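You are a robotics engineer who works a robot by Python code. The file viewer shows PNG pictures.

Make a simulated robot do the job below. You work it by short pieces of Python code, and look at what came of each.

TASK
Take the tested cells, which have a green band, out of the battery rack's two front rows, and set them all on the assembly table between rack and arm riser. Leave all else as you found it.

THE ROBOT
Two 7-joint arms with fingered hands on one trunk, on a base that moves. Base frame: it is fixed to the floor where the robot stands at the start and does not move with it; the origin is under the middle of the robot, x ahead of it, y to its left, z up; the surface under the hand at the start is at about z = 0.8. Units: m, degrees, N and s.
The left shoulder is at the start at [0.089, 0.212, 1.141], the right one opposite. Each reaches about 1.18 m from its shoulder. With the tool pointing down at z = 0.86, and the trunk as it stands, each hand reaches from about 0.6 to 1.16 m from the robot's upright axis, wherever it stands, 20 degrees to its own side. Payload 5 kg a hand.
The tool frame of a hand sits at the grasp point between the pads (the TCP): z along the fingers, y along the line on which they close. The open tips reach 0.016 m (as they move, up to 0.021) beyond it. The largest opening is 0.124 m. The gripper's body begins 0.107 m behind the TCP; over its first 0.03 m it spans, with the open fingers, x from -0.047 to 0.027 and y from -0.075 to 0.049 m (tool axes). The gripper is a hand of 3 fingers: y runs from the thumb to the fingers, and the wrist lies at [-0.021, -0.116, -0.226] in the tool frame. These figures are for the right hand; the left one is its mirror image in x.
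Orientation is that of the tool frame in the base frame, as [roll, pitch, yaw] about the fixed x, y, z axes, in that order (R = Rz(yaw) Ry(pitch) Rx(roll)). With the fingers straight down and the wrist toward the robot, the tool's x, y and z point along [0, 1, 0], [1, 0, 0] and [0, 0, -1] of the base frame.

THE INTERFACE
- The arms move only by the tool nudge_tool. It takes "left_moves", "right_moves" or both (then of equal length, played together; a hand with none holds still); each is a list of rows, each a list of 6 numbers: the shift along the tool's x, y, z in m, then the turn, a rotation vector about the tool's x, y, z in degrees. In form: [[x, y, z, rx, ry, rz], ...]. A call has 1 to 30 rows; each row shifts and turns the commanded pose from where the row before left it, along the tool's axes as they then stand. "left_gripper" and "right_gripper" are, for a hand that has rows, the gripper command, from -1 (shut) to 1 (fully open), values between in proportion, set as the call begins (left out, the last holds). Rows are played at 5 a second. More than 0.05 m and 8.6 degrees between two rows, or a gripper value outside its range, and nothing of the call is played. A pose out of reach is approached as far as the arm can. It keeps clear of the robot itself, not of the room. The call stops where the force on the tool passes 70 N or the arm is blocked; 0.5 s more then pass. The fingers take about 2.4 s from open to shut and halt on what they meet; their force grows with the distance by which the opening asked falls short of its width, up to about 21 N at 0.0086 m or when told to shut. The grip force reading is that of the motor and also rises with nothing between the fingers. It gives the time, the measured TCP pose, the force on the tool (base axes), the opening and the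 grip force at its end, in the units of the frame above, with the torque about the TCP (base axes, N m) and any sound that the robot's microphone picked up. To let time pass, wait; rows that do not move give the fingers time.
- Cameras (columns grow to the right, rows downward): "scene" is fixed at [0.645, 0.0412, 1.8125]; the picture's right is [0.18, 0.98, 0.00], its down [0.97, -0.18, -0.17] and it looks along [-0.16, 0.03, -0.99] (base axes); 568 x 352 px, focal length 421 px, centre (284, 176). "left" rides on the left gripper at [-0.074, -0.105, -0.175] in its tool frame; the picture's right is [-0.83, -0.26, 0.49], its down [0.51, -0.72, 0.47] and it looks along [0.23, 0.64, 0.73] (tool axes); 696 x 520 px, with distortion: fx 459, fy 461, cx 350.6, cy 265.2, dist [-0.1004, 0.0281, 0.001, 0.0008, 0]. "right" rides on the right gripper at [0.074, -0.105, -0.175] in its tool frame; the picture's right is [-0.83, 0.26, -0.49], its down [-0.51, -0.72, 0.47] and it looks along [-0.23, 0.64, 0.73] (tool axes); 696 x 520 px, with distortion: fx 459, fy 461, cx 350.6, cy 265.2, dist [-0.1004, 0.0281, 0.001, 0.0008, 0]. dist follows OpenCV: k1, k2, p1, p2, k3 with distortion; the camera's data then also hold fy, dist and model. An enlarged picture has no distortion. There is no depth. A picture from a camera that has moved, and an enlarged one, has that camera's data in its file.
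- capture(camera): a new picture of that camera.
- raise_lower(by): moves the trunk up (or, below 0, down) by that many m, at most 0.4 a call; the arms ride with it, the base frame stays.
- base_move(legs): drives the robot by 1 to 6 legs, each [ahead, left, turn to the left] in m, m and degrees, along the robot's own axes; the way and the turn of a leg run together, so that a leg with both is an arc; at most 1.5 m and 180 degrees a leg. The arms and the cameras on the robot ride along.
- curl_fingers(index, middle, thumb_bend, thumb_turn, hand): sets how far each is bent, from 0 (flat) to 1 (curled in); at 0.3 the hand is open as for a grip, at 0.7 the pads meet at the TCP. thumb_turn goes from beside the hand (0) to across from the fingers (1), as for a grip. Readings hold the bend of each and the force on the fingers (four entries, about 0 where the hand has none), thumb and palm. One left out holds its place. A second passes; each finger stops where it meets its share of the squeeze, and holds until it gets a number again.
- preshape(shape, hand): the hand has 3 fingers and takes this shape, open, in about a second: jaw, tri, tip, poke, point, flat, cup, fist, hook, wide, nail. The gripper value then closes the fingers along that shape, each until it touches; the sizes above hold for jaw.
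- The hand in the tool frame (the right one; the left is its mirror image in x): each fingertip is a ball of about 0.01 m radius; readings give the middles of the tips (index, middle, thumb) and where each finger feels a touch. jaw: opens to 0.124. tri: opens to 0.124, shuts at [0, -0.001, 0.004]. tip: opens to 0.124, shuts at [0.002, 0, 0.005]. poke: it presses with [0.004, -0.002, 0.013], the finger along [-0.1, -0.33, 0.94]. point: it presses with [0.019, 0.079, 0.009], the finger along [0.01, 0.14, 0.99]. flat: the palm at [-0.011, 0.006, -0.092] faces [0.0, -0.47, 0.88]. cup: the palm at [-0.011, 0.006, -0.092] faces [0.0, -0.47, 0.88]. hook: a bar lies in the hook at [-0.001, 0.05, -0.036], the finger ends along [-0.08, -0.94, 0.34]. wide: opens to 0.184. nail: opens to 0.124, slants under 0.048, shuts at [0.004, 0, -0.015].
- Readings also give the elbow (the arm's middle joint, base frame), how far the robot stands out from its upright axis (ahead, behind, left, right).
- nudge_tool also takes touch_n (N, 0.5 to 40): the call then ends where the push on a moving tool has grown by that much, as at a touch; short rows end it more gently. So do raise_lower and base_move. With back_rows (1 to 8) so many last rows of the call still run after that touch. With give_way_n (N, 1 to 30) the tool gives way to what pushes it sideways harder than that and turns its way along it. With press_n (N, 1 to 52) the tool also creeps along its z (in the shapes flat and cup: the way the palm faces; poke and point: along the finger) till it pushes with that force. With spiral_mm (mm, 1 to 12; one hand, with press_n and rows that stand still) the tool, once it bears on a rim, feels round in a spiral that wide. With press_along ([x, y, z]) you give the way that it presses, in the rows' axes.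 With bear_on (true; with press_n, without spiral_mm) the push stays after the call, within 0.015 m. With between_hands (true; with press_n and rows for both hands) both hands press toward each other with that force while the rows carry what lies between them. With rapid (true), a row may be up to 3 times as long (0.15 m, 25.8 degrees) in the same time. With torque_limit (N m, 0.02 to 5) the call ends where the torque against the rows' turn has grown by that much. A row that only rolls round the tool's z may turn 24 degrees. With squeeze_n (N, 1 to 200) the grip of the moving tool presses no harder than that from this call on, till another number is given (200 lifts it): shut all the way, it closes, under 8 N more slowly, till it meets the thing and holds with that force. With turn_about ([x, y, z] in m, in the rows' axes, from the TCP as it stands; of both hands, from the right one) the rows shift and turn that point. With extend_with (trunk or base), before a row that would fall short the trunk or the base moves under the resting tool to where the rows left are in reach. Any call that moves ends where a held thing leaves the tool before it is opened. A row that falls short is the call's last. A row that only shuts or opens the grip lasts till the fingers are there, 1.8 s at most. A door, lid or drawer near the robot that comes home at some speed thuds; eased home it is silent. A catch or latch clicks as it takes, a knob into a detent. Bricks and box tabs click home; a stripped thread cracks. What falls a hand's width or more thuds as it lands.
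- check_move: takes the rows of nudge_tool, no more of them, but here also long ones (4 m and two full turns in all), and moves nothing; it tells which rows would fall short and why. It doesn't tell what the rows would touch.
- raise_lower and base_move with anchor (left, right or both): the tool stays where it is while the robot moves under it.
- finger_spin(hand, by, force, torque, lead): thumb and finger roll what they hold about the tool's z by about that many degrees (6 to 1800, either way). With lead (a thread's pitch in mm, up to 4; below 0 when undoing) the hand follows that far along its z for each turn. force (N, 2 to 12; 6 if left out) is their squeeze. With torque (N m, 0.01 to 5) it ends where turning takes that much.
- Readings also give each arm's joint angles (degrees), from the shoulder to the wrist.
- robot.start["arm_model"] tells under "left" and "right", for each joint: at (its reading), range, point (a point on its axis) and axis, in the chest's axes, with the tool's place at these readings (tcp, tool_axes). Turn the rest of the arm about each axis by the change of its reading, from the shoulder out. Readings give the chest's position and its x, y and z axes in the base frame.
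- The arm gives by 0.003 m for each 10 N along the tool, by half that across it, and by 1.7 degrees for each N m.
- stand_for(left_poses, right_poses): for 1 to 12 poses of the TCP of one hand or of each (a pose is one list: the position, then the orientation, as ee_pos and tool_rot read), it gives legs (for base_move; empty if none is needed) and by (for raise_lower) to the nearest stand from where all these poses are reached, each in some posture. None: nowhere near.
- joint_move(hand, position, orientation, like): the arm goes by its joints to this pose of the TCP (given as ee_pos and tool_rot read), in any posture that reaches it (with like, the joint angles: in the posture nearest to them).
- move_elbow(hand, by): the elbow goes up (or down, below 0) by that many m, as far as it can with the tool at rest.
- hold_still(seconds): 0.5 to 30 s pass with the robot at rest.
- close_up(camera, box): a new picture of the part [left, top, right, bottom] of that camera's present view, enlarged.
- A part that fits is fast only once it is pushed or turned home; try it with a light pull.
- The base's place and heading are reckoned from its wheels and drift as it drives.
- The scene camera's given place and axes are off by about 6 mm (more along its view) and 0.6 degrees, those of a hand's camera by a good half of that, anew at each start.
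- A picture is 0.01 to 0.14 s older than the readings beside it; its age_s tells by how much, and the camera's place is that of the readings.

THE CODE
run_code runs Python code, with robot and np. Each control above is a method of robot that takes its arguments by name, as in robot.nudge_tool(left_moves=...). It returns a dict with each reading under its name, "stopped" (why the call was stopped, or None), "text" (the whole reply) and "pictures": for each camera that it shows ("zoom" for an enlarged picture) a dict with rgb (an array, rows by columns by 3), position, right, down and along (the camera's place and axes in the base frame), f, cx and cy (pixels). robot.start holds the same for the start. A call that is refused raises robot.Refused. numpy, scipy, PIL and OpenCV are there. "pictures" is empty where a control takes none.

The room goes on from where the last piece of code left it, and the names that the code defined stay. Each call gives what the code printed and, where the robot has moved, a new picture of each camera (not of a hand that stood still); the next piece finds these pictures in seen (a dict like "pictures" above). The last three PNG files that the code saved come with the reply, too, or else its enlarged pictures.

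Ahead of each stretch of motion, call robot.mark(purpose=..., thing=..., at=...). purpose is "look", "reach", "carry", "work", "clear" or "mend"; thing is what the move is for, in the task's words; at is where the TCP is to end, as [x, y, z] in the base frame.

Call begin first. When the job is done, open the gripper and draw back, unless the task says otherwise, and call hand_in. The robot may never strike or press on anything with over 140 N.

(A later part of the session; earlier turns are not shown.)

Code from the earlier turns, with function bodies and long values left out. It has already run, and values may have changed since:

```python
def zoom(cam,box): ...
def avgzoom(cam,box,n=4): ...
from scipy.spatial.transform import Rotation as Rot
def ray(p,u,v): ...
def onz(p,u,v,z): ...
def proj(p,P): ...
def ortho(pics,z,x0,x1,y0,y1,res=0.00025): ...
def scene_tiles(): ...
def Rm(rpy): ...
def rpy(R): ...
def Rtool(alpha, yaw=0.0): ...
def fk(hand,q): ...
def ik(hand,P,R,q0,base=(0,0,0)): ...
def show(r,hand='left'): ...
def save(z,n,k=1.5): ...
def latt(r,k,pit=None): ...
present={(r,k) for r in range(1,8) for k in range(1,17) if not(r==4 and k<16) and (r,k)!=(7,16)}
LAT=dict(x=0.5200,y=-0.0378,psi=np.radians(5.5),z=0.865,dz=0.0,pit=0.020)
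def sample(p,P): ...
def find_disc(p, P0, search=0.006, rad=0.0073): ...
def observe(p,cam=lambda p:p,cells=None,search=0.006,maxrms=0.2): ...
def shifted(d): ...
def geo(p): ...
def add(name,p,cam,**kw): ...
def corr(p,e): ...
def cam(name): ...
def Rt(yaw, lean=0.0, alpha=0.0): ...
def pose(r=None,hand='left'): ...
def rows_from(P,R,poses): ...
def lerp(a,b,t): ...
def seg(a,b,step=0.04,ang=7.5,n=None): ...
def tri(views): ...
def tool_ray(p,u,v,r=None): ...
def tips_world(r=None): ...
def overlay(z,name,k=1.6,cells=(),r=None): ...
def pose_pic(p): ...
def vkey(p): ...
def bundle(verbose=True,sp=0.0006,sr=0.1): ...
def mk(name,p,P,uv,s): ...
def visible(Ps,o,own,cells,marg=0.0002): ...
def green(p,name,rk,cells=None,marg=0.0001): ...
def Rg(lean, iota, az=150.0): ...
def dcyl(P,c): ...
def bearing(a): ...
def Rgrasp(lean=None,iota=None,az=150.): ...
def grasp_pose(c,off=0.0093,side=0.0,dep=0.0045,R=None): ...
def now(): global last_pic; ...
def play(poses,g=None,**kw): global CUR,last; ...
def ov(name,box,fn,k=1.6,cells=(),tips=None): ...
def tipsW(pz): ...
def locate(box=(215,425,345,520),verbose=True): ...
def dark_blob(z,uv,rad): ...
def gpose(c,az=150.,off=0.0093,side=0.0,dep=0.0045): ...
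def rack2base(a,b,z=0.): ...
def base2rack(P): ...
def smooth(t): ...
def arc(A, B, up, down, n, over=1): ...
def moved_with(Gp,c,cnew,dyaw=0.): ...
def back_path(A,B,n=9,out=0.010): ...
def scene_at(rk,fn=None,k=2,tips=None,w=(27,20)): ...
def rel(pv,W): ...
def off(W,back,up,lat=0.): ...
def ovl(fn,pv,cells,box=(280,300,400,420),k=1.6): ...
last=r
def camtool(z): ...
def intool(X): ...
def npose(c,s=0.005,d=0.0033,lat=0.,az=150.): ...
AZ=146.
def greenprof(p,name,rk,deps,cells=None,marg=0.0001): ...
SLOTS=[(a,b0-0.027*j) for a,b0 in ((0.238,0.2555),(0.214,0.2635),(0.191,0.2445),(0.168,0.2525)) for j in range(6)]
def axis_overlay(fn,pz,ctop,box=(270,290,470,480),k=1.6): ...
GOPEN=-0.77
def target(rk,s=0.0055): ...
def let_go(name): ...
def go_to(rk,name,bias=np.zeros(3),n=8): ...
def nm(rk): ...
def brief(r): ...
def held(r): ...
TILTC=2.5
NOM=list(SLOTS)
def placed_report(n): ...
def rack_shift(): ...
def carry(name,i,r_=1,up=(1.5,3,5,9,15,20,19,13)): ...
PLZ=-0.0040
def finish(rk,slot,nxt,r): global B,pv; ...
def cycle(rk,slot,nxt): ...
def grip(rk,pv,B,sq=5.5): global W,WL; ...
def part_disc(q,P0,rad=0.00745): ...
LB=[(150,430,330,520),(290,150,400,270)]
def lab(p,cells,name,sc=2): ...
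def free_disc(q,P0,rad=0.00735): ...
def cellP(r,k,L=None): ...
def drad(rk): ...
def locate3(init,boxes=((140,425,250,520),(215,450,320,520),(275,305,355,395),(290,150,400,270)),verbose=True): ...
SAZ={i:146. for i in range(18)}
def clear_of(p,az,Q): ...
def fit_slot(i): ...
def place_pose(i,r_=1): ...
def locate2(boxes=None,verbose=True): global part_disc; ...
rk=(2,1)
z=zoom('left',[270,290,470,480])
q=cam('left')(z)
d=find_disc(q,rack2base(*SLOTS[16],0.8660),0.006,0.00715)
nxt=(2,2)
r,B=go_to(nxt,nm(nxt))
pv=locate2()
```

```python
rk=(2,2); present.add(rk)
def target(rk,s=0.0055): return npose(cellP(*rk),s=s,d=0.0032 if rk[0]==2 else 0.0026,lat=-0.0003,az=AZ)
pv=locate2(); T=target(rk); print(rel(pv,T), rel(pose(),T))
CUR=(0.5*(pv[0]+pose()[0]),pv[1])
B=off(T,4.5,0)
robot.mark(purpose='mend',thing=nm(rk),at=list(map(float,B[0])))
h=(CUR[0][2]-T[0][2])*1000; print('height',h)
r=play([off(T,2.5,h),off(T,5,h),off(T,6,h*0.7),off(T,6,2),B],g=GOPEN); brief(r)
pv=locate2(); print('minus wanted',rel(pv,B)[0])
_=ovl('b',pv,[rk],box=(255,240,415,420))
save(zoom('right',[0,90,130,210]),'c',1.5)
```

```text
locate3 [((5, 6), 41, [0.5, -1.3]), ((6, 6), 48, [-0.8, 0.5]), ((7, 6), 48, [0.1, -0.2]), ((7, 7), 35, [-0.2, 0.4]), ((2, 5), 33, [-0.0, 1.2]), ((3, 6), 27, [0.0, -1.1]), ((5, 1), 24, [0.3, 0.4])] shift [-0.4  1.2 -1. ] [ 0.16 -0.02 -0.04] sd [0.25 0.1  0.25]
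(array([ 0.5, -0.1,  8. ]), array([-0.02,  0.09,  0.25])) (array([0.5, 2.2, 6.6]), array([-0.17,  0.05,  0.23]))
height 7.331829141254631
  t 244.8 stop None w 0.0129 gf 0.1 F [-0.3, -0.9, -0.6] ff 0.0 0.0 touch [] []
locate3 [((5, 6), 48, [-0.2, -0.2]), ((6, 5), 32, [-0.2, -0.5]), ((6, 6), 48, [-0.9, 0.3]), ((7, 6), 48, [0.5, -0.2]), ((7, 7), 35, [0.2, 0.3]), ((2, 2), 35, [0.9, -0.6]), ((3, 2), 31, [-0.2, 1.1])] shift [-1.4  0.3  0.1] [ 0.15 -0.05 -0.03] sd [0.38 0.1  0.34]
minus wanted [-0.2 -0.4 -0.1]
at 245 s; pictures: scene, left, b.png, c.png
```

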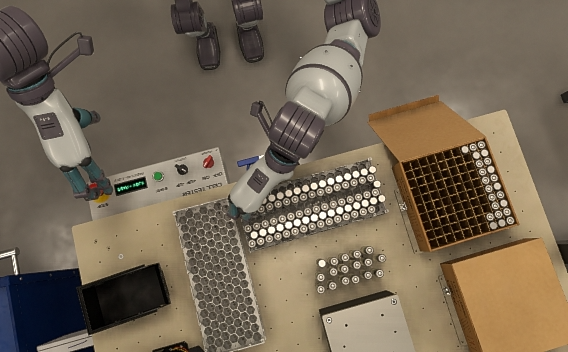

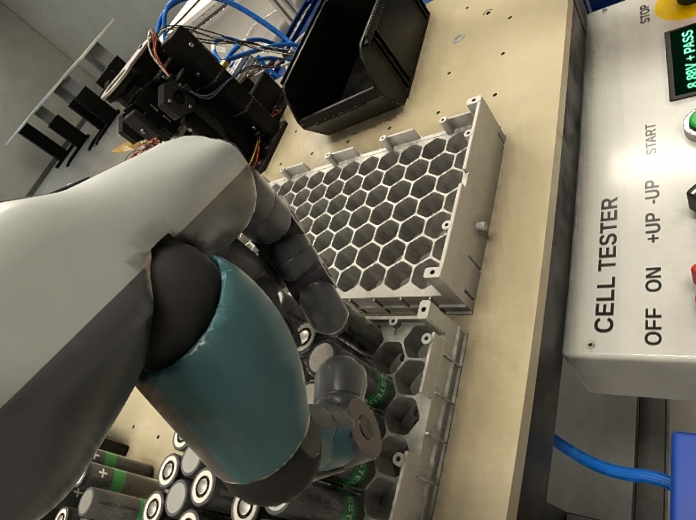

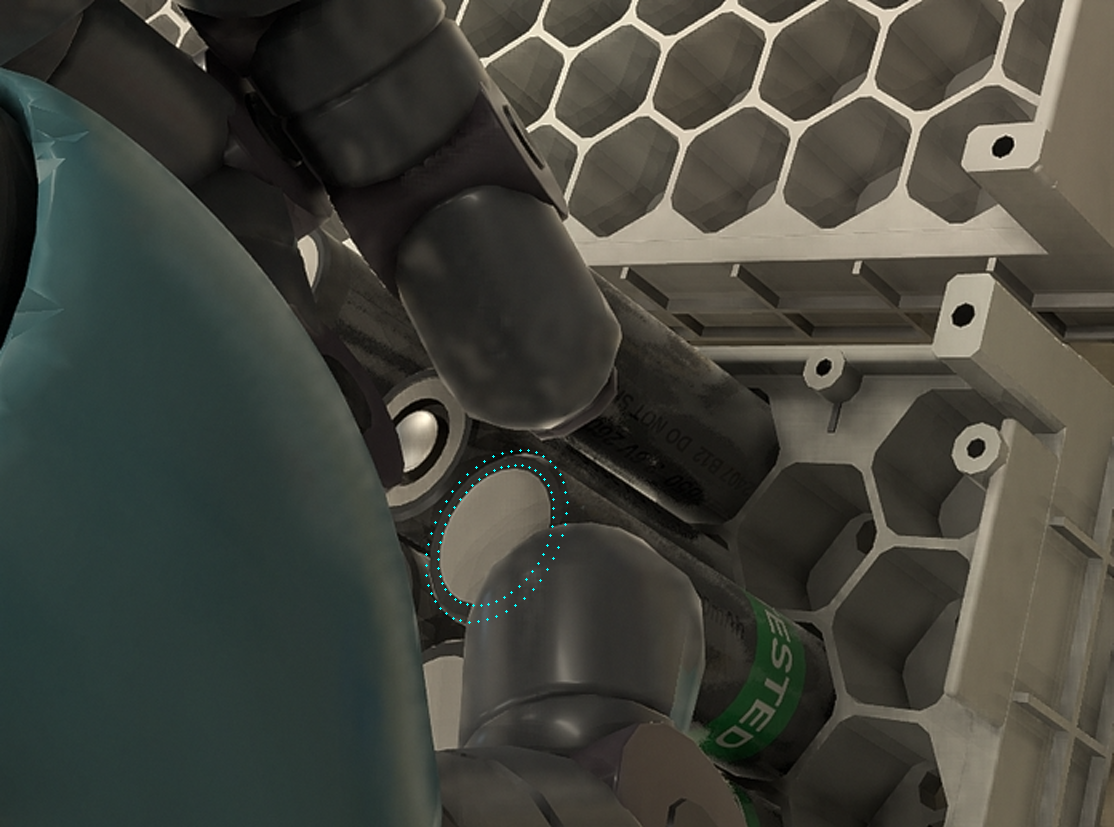

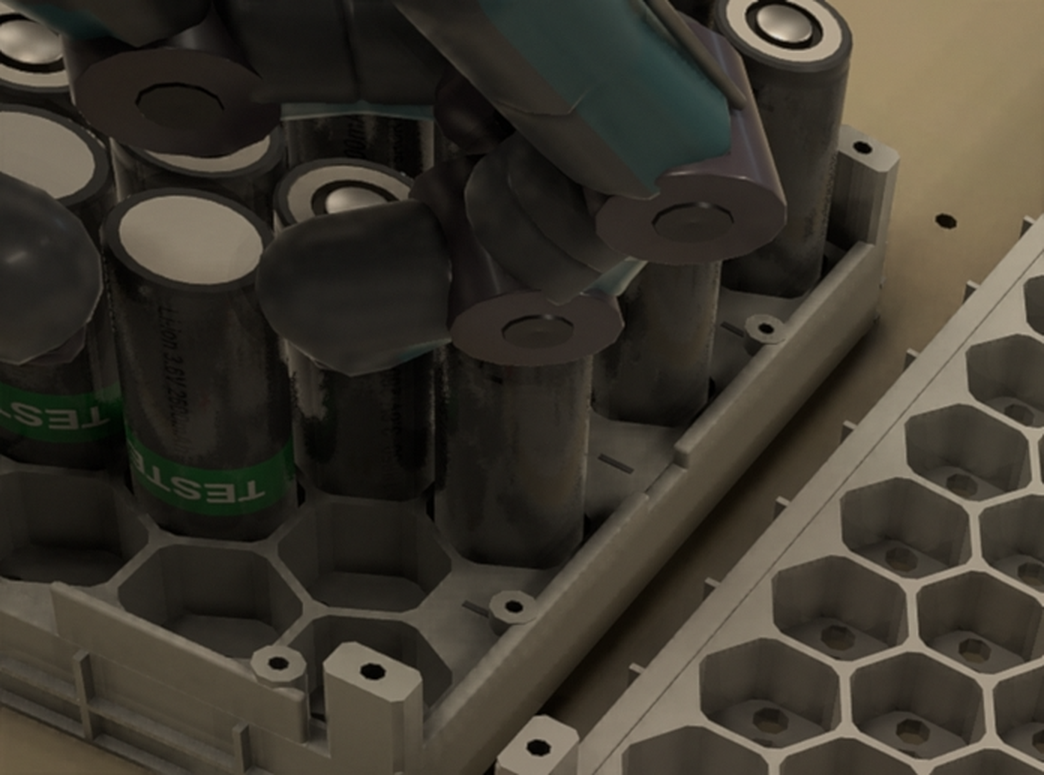

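```python
r=grip(rk,pv,B)
p=locate2(); print(rel(p,target(rk)))
_=ovl('a',p,[rk],box=(255,260,395,420))
save(zoom('right',[0,90,130,210]),'b',1.5)
```

```text
t 245.5 stop None w 0.013 gf 0.0 F [-0.5, -0.8, 0.4] ff 0.1 0.7 touch [None, None, [6.4, -17.3, -12.7]] []
  at the cell: in,lat,z [-1.3 -0.9  1. ]
  trimmed by [ 1.3  0.  -0.7]
  t 247.3 stop None w 0.0122 gf 6.0 F [-2.1, 0.2, 1.1] ff 6.5 7.1 touch [[-1.0, 13.4, -6.5], None, [1.6, -10.9, -8.4]] []
locate3 [((5, 6), 48, [-0.3, -1.3]), ((6, 5), 27, [-0.5, 0.2]), ((6, 6), 48, [-0.9, 0.3]), ((7, 6), 48, [0.7, 0.2]), ((7, 7), 38, [0.4, 0.2]), ((2, 2), 32, [0.0, 3.8]), ((3, 2), 35, [7.3, -1.1])] shift [-1.8 -0.4  0.9] [ 0.07 -0.01 -0.04] sd [0.41 0.14 0.37]
(array([-1. , -0.5,  0.7]), array([-0.14,  0.2 ,  0.35]))
at 247 s; pictures: scene, left, a.png, b.png
```

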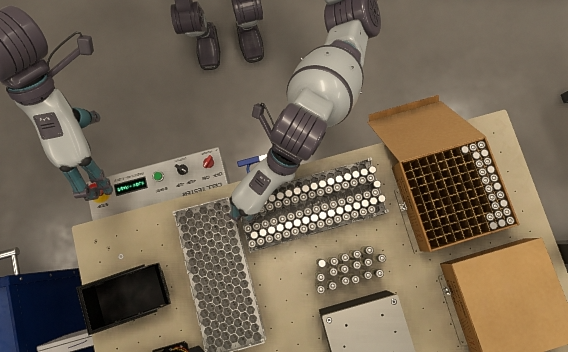

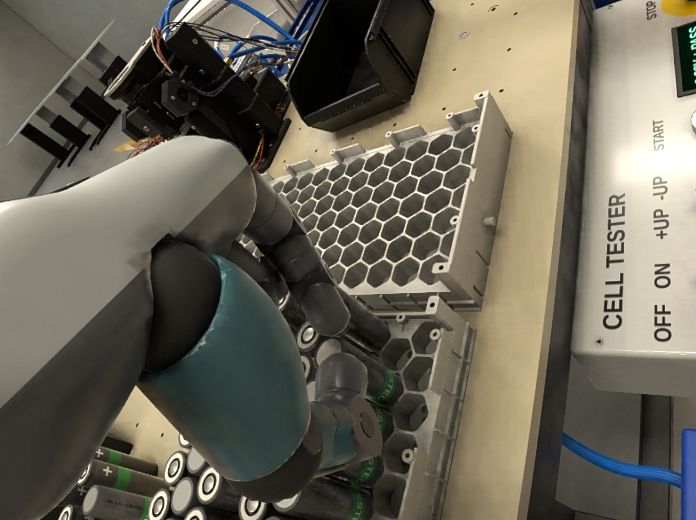

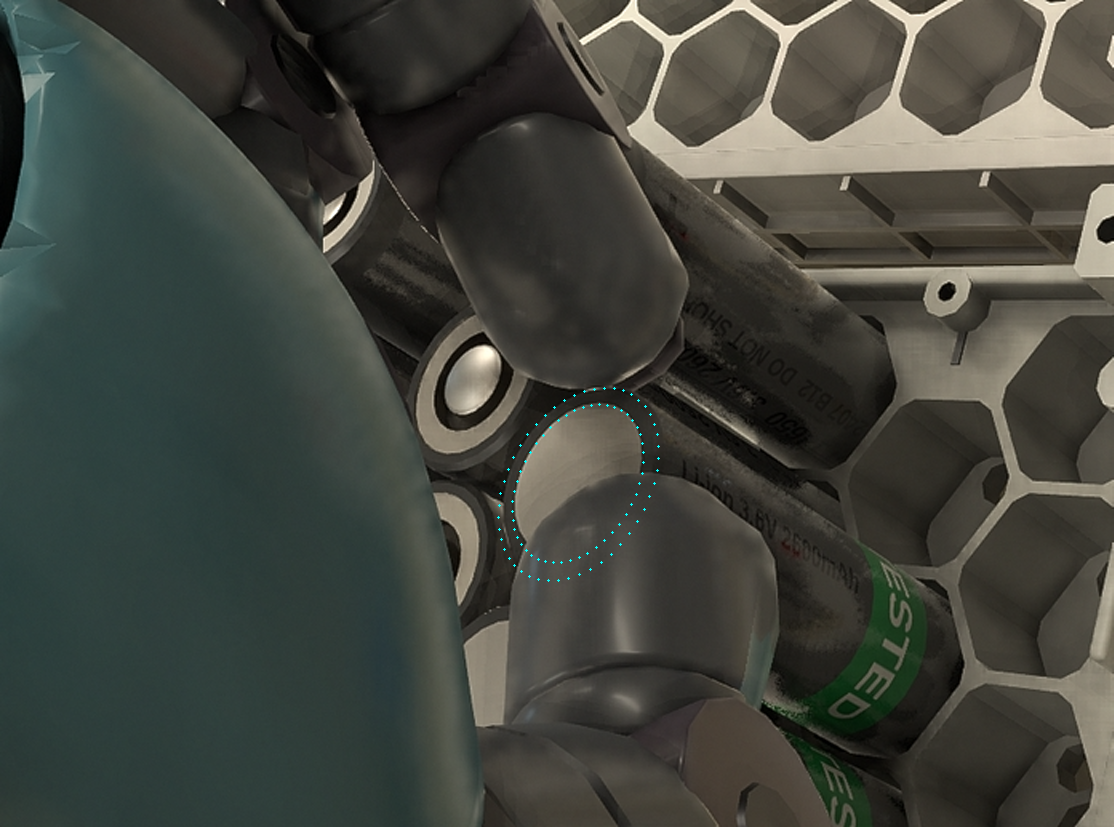

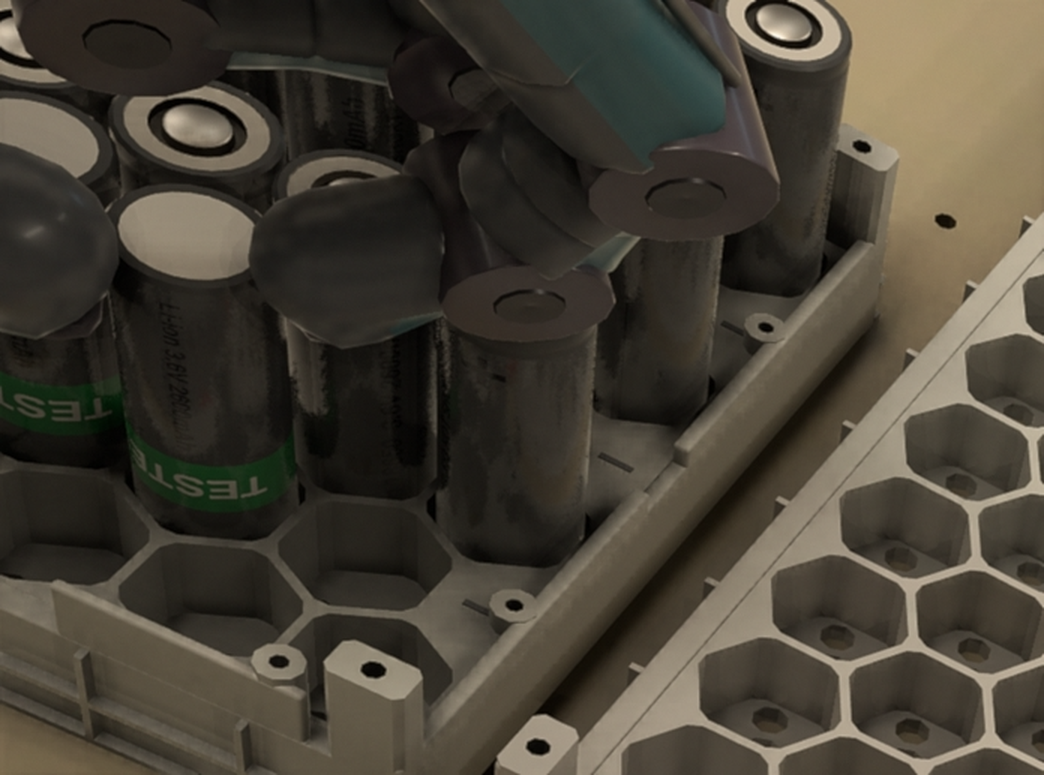

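```python
def carry_path(i,r_=2,up=(1.5,3,5,9,15,20,19,13)):
    PL=place_pose(i,r_)
    A=(np.array([WL[0],WL[1],CUR[0][2]]),CUR[1])
    d=np.linalg.norm((PL[0]-A[0])[:2]); n=int(np.clip(np.ceil(d/0.032),6,11))
    path=arc(A,off(PL,4,9),list(up),[14,25,23,12,5],n,over=1)
    path[0]=(path[0][0]+(CUR[0]-A[0])*0.5,path[0][1])
    for j,b in enumerate([0,0,0.2,0.5,0.7,0.7,0.7,0.4]): path[j]=off(path[j],b,0)
    return path+[off(PL,1.5,4.5),off(PL,0.3,1.8),PL,PL,PL],PL
path,PL=carry_path(17)
robot.mark(purpose='carry',thing=nm(rk),at=list(map(float,PL[0])))
r=play(path[:3]); brief(r)
save(zoom('left',[255,260,395,420]),'a',1.5)
save(zoom('right',[0,80,130,200]),'b',1.5)
```

```text
t 248.3 stop None w 0.0114 gf 3.2 F [0.2, 0.1, -1.0] ff 3.1 3.2 touch [[0.5, 9.6, -6.0], None, [0.9, -9.2, -5.9]] []
at 248 s; pictures: scene, left, a.png, b.png
```

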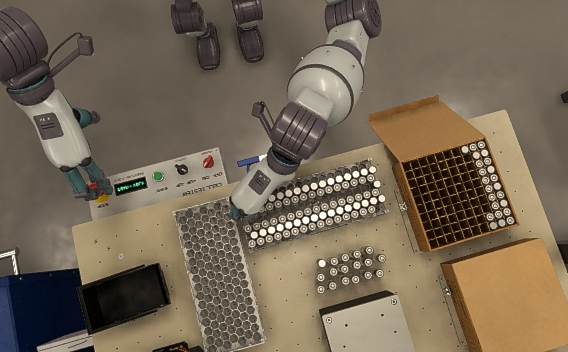

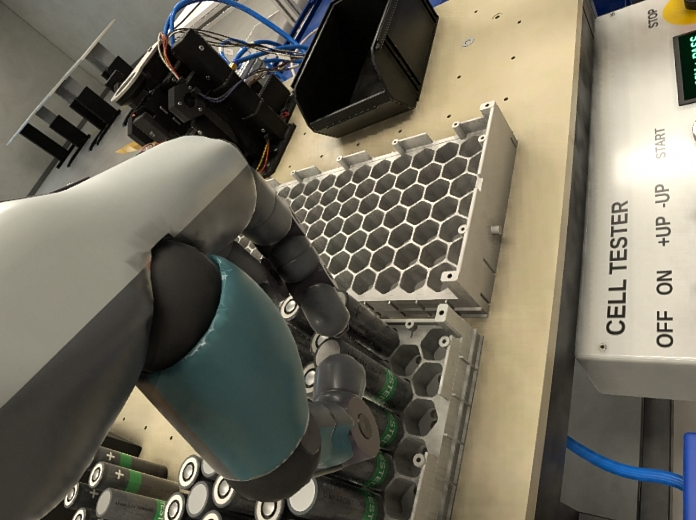

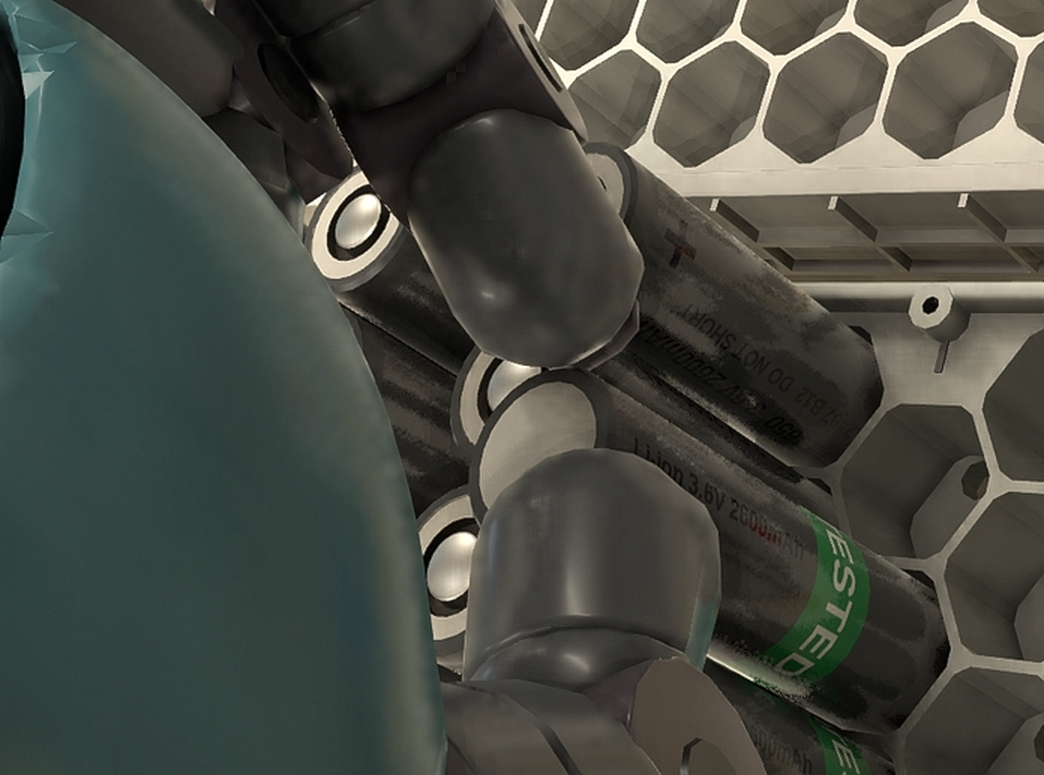

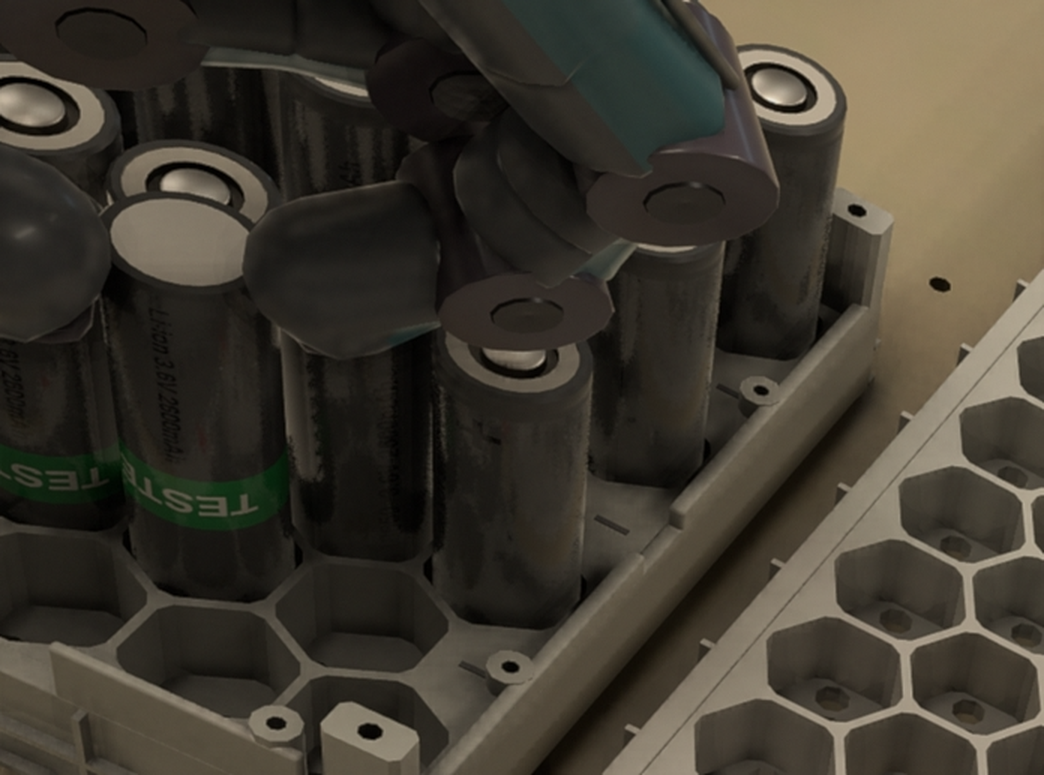

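```python
present.discard(rk)
r=play(path[3:]); brief(r); print(r.get('left_mean force'))
axis_overlay('a',now(),rack2base(*SLOTS[17],0.8660))
print(finish(rk,17,(2,3),r))
```

```text
t 252.2 stop None w 0.0105 gf 3.2 F [-0.2, 0.8, -0.4] ff 2.9 3.0 touch [[1.5, 8.9, -5.7], None, [1.2, -8.1, -6.4]] []
[0.16, 0.02, -0.37]
  1 mm lower, mean force [-0.24, 0.15, 1.55]
  t 254.3 stop None w 0.0147 gf 0.0 F [0.0, -0.2, -0.4] ff 0.0 0.1 touch [] []
  t 256.6 stop None w 0.0148 gf 0.1 F [-0.4, 0.1, 0.4] ff 0.1 0.1 touch [] []
locate3 [((3, 7), 22, [-0.4, -0.4]), ((5, 7), 48, [0.2, -0.2]), ((6, 6), 32, [-0.6, 0.2]), ((6, 7), 48, [-0.3, -0.6]), ((7, 7), 48, [0.4, -0.5]), ((7, 8), 36, [0.0, 1.3]), ((2, 3), 36, [0.5, -0.1]), ((3, 3), 31, [0.1, 0.8])] shift [ 0.1  0.6 -0.8] [ 0.17 -0.02 -0.03] sd [0.3  0.08 0.27]
minus wanted: in,lat,z [-0.7 -1.3  1. ]
placed 18 of 18 last off (a,b) mm: (3.0, -2.6)
True
at 257 s; pictures: scene, left, a.png, b.png, c.png
```

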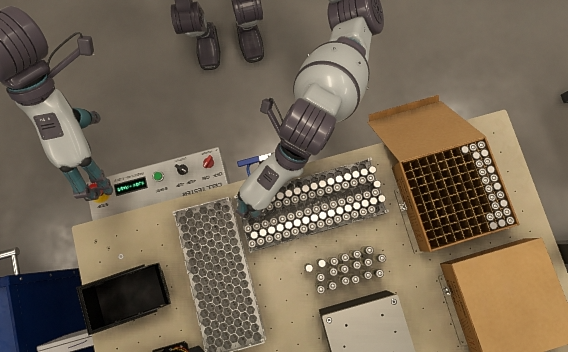

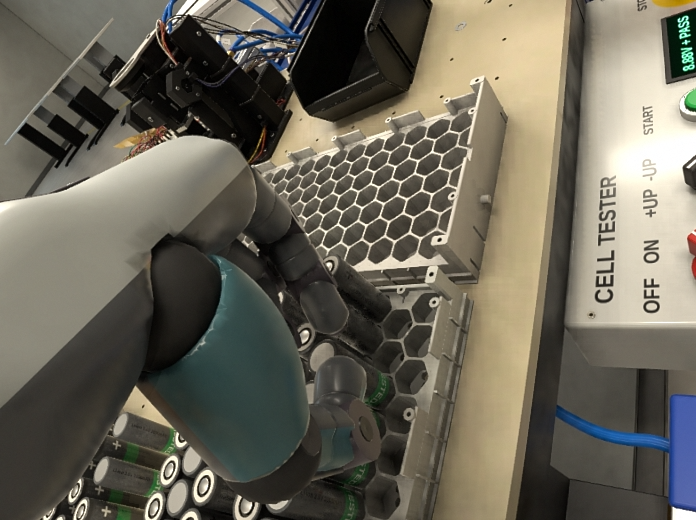

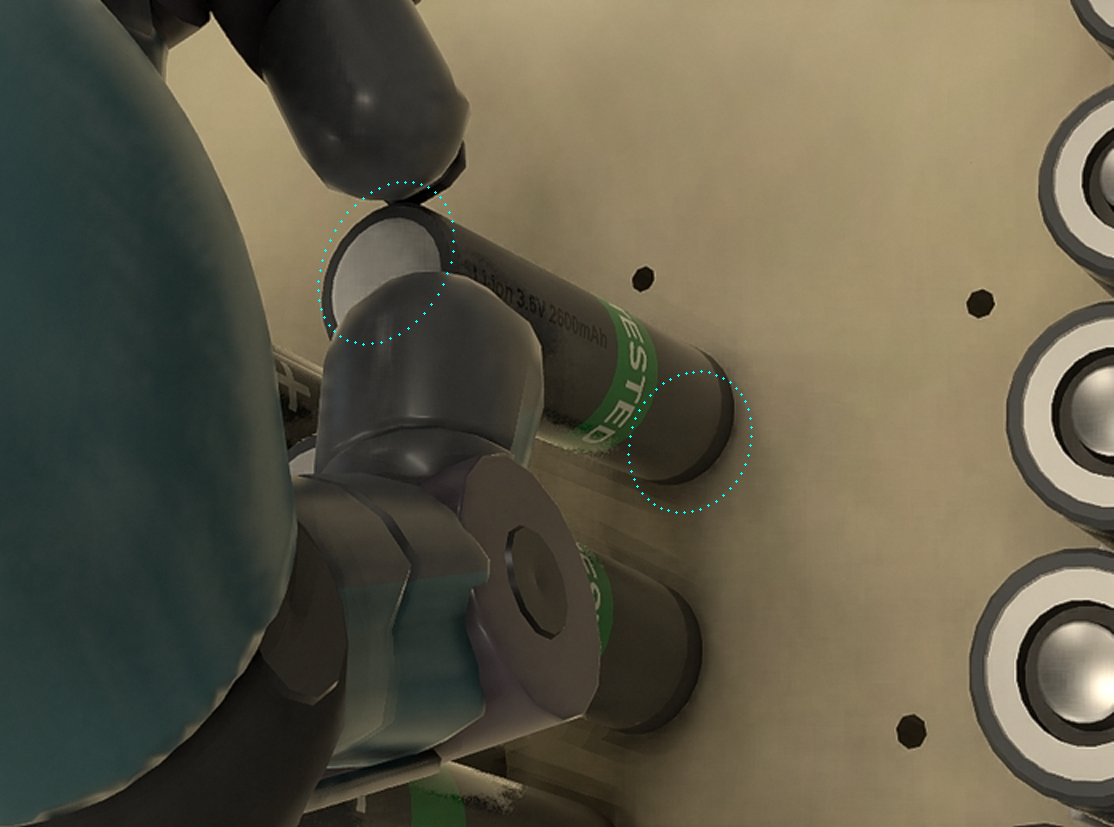

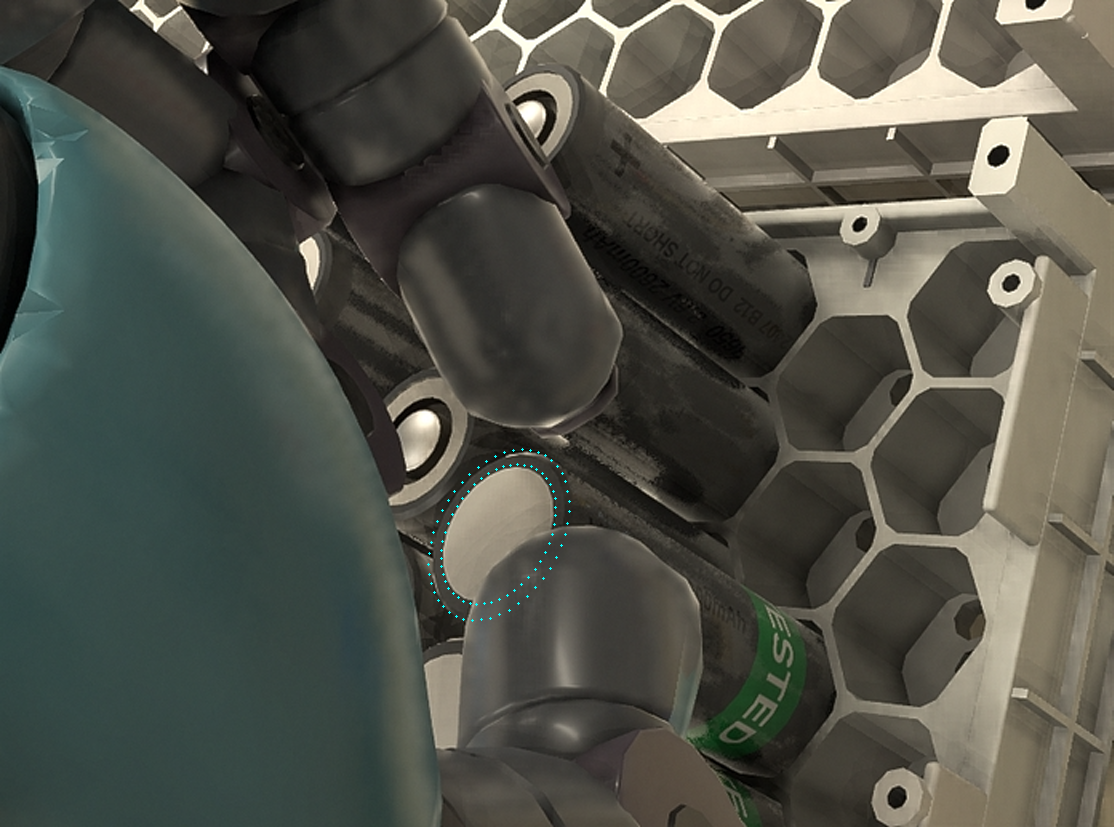

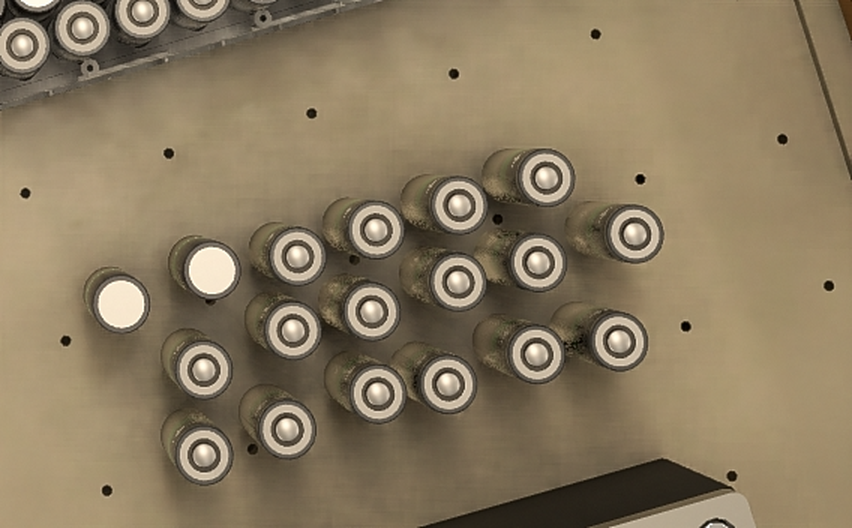

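```python
for i in (18,21):
    fit_slot(i); PL=place_pose(i,2)
    c=robot.check_move(left_moves=rows_from(*CUR,[off(CUR,0,85),off(PL,0,85),PL])); print(i,c['text'][:400])
print(last['left_joints'] if 'left_joints' in last else [k for k in last if 'joint' in k])
print([j['range'] for j in robot.start['arm_model']['left']['joints']] if 'joints' in robot.start['arm_model']['left'] else robot.start['arm_model']['left'])
```

```text
slot 18 [162. 252.] shift [0. 0.] short 0.0
18 every row is in reach
left fingertips at the last pose, as now bent (base frame): [[0.666, 0.203, 0.87], [0.665, 0.231, 0.912], [0.65, 0.234, 0.869]]
slot 21 [162. 122.] shift [0. 0.] short 0.0
21 every row is in reach
left fingertips at the last pose, as now bent (base frame): [[0.678, 0.073, 0.87], [0.677, 0.102, 0.913], [0.662, 0.105, 0.87]]
['left_joint angles', 'right_joint angles', "left joints allow a turn about the tool's z of"]
{'at': [66.74, 38.16, 3.11, 109.63, 39.58, -103.62, 9.94], 'range': [[-66.0, 170.0], [-23.0, 147.0], [-147.0, 147.0], [2.0, 144.0], [-164.0, 164.0], [-115.0, 115.0], [-172.0, 172.0]], 'point': [[0.02, 0.1279, 0.0], [0.02, 0.2117, 0.0], [0.1237, 0.3004, -0.0446], [0.3786, 0.5088, -0.1152], [0.4216, 0.5066, 0.0242], [0.4515, 0.4563, 0.3187], [0.5033, 0.4563, 0.3002]], 'axis': [[0.0, -1.0, 0.0], [0.395, 0.0, 0.9187], [-0.7224, -0.6178, 0.3106], [0.5882, -0.7852, -0.1939], [-0.0998, 0.1674, -0.9808], [-0.0581, -0.985, -0.1623], [-0.9419, 0.0002, 0.3359]], 'slides': [False, False, False, False, False, False, False], 'tcp': [0.6723, 0.4349, 0.1941], 'tool_axes': [[0.0001, 1.0, -0.0004], [0.8351, 0.0001, 0.5501], [0.5501, -0.0003, -0.8351]]}
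at 257 s; pictures: scene
```

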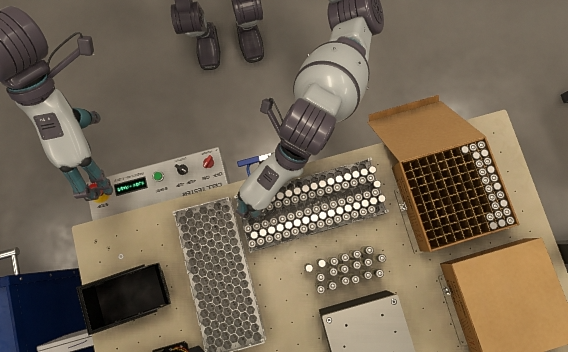

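```python
def target(rk,s=0.0052): return npose(cellP(*rk),s=s,d=0.0034,lat=-0.0003,az=AZ)
def place_pose(i,r_=1):
    az=SAZ[i]; top=rack2base(*SLOTS[i],LAT['z']+PLZ)
    T=npose(top,s=0.0055,d=0.0026,lat=-0.0003,az=az); piv=top-[0,0,0.0037]
    D=Rot.from_rotvec(bearing(az-90)*np.radians(TILTC)).as_matrix()
    if (D@np.array([0,0,-1.]))@bearing(az)>0: D=D.T
    return piv+D@(T[0]-piv),D@T[1]
def half(rk,slot):
    fit_slot(slot); r=grip(rk,pv,B)
    if not held(r) or r['left_width']>0.0135:
        print('NO HOLD'); _=ovl('a',locate2(LB),[rk],box=(255,260,395,420)); return None
    present.discard(rk); r=carry(nm(rk),slot,2)
    axis_overlay('a',now(),rack2base(*SLOTS[slot],0.8660),box=(270,290,520,520)); print(r['left_joint angles']); return r
rk=(2,3); r=half(rk,18)
```

```text
slot 18 [162. 252.] shift [0. 0.] short 0.0
  t 257.3 stop None w 0.0148 gf 0.1 F [-1.5, -0.6, -0.6] ff 0.3 1.6 touch [None, None, [6.2, -17.0, -10.9]] []
  at the cell: in,lat,z [-0.7  1.1  0.7]
  trimmed by [-0.5  0.7  0. ]
  t 259.0 stop None w 0.0124 gf 5.4 F [-2.4, -0.5, 0.8] ff 4.8 8.2 touch [[-0.6, 9.9, -5.8], None, [2.7, -11.6, -8.3]] []
  t 263.9 stop None w 0.0113 gf 2.6 F [0.5, -0.4, 0.4] ff 3.0 2.9 touch [[1.4, 9.3, -5.7], None, [1.0, -8.7, -6.9]] []
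  mean force [-0.22, -0.08, 1.08]
[91.6, 25.1, -21.8, 59.3, 65.3, -82.3, -53.6]
at 264 s; pictures: scene, left, a.png
```

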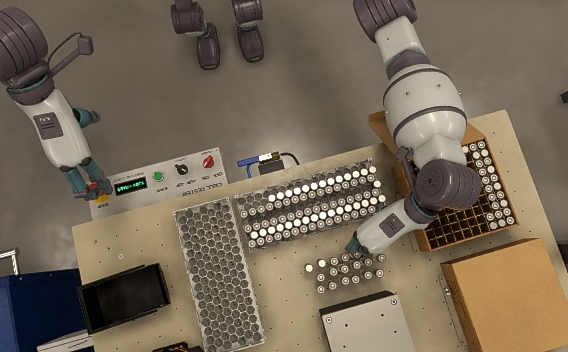

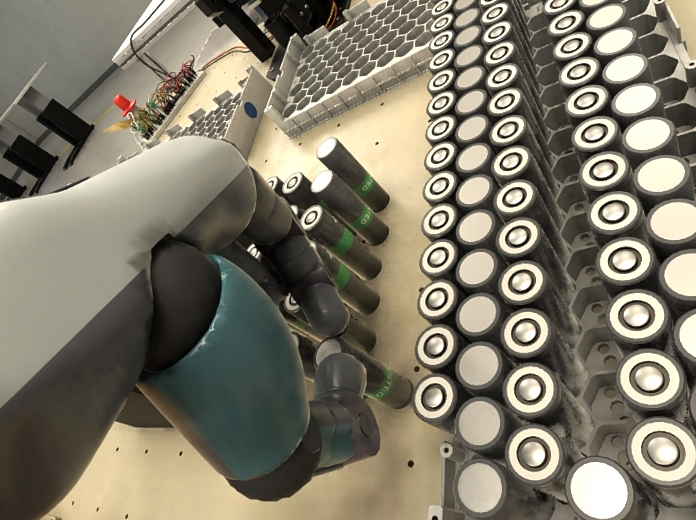

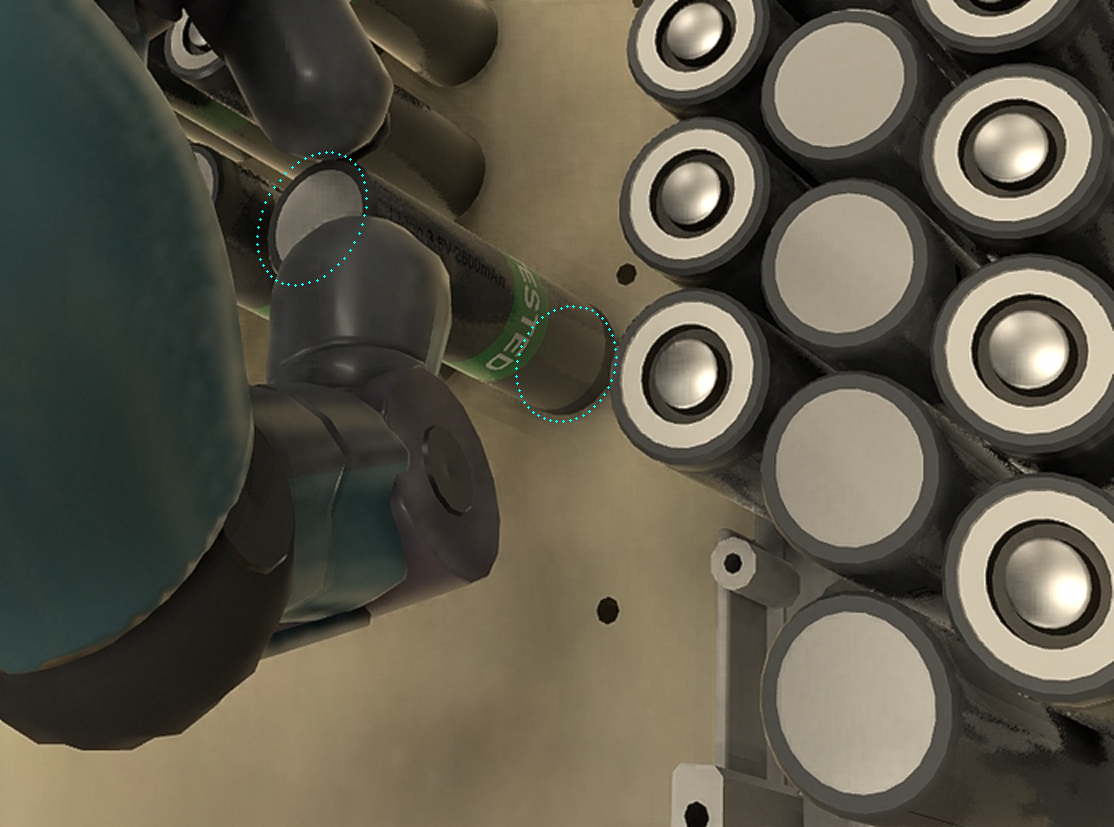

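```python
print(finish(rk,18,(2,4),r))
```

```text
t 265.3 stop None w 0.0135 gf 0.1 F [0.2, 1.1, 0.4] ff 0.1 0.0 touch [] []
  t 267.6 stop None w 0.0136 gf 0.2 F [-0.5, -0.8, 0.0] ff 0.1 0.0 touch [] []
locate3 [((3, 8), 24, [-0.6, -0.5]), ((5, 8), 48, [-0.3, 1.0]), ((6, 7), 32, [-0.2, -1.0]), ((6, 8), 48, [-0.3, -0.3]), ((7, 8), 48, [0.4, -0.1]), ((7, 9), 38, [0.4, 0.9]), ((2, 4), 38, [0.3, -0.3]), ((3, 4), 30, [0.6, -0.1]), ((3, 1), 48, [0.8, -0.3]), ((3, 2), 23, [-0.9, 0.9])] shift [-1.3 -0.7 -0.9] [ 0.18  0.06 -0.03] sd [0.17 0.08 0.15]
minus wanted: in,lat,z [-0.1 -2.  -0.3]
placed 19 of 19 last off (a,b) mm: (-0.9, -0.6)
True
at 268 s; pictures: scene, left, b.png, c.png
```

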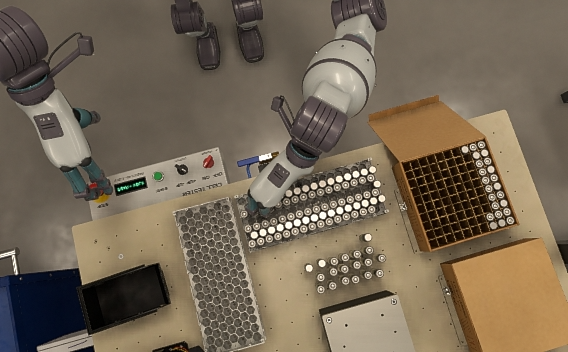

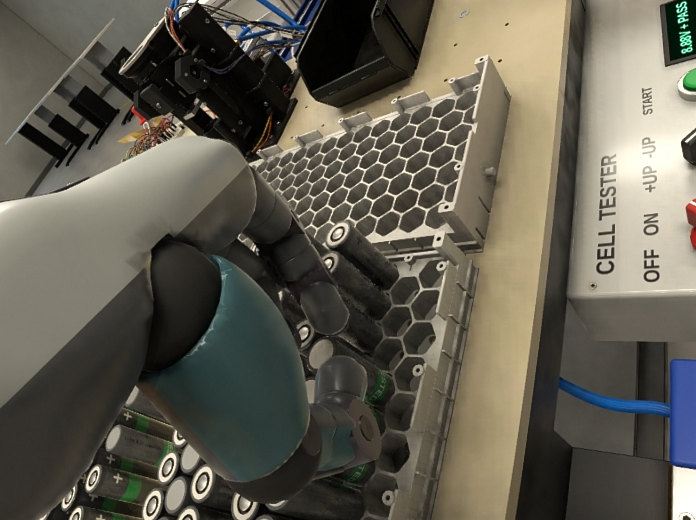

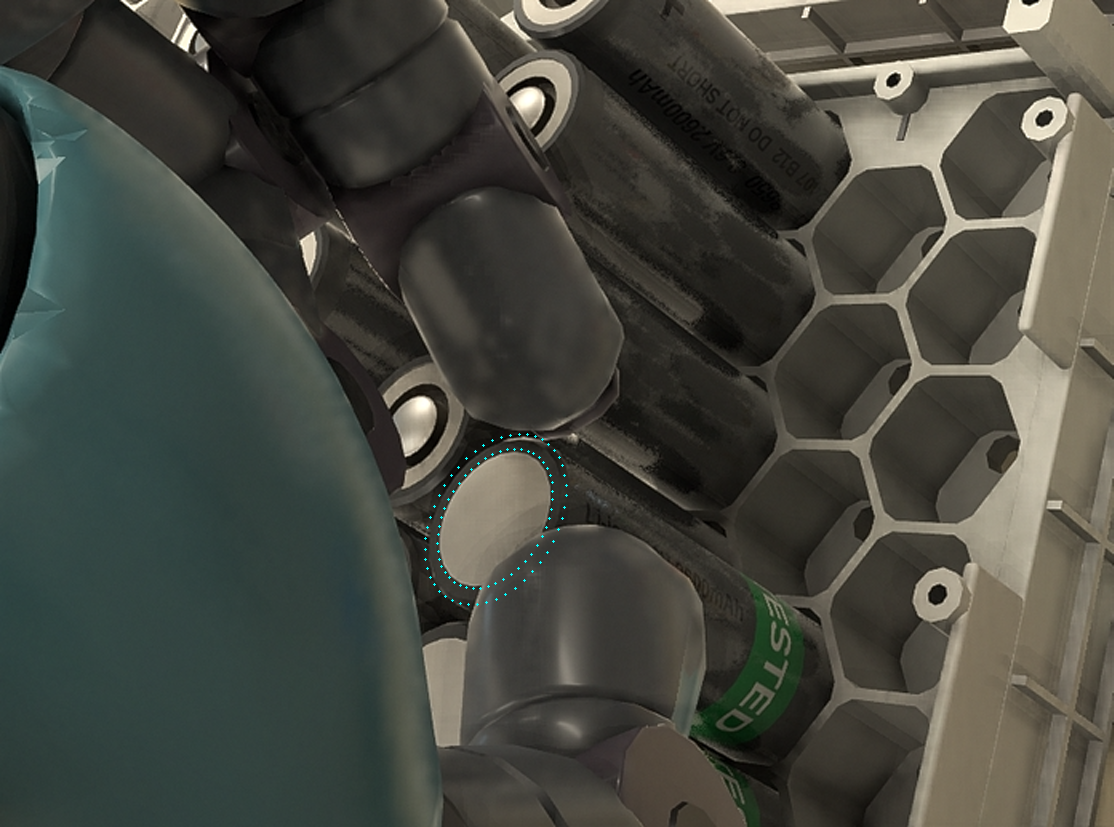

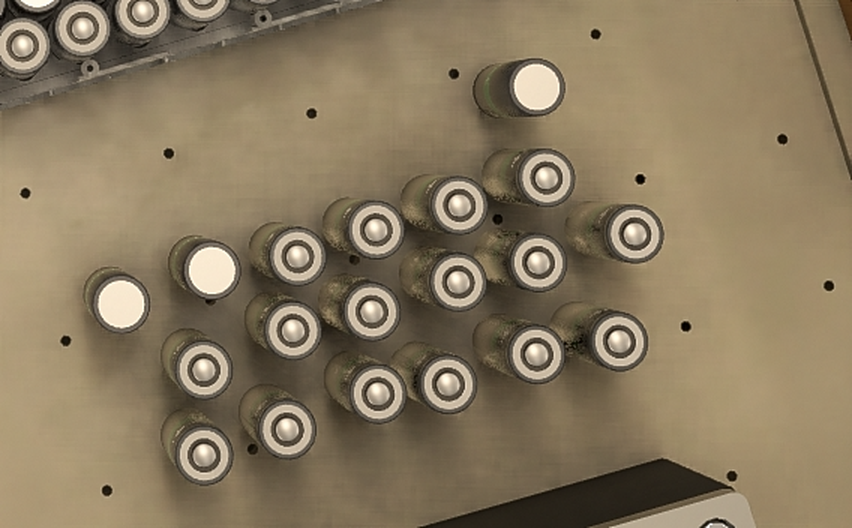

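```python
rk=(2,4); r=half(rk,19)
if r: print(finish(rk,19,(2,5),r))
```

```text
slot 19 [162. 207.] shift [0. 0.] short 0.0
  t 268.2 stop None w 0.0136 gf 0.1 F [-1.6, -0.7, 0.6] ff 1.0 0.6 touch [[-3.1, 28.9, -7.9], None, [7.1, -17.2, -12.4]] []
  at the cell: in,lat,z [-1.7 -0.3  0.1]
  trimmed by [1.2 0.9 0. ]
  t 270.1 stop None w 0.0113 gf 5.4 F [-1.7, -2.3, 0.2] ff 6.0 6.3 touch [[1.2, 11.2, -6.3], None, [1.9, -11.8, -7.0]] []
  t 274.8 stop None w 0.0115 gf 2.7 F [0.2, 0.1, 1.0] ff 3.6 3.5 touch [[1.6, 9.2, -6.4], None, [2.0, -9.1, -6.0]] []
  mean force [0.44, -0.2, 0.81]
[92.0, 22.3, -23.1, 59.9, 63.4, -81.5, -50.7]
  t 276.2 stop None w 0.014 gf 0.1 F [0.0, -0.5, 0.6] ff 0.1 0.0 touch [] []
  t 278.7 stop None w 0.0141 gf 0.0 F [-0.3, 0.0, 0.2] ff 0.0 0.1 touch [] []
locate3 [((5, 9), 48, [-0.1, -0.4]), ((6, 8), 29, [-0.3, -0.6]), ((6, 9), 48, [-0.9, 0.3]), ((7, 9), 48, [0.7, -0.4]), ((7, 10), 35, [0.4, 0.8]), ((2, 5), 31, [-0.4, 0.3]), ((3, 5), 36, [0.5, -0.5]), ((3, 1), 35, [1.7, -1.4]), ((3, 2), 48, [0.9, -0.3]), ((3, 3), 22, [-1.0, 1.2]), ((5, 1), 48, [-1.2, 1.2])] shift [-0.6  1.1 -0.5] [ 0.06  0.04 -0.01] sd [0.15 0.09 0.15]
minus wanted: in,lat,z [ 0.7 -0.6  2.5]
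placed 20 of 20 last off (a,b) mm: (0.4, -2.2)
True
at 279 s; pictures: scene, left, a.png, b.png, c.png
```

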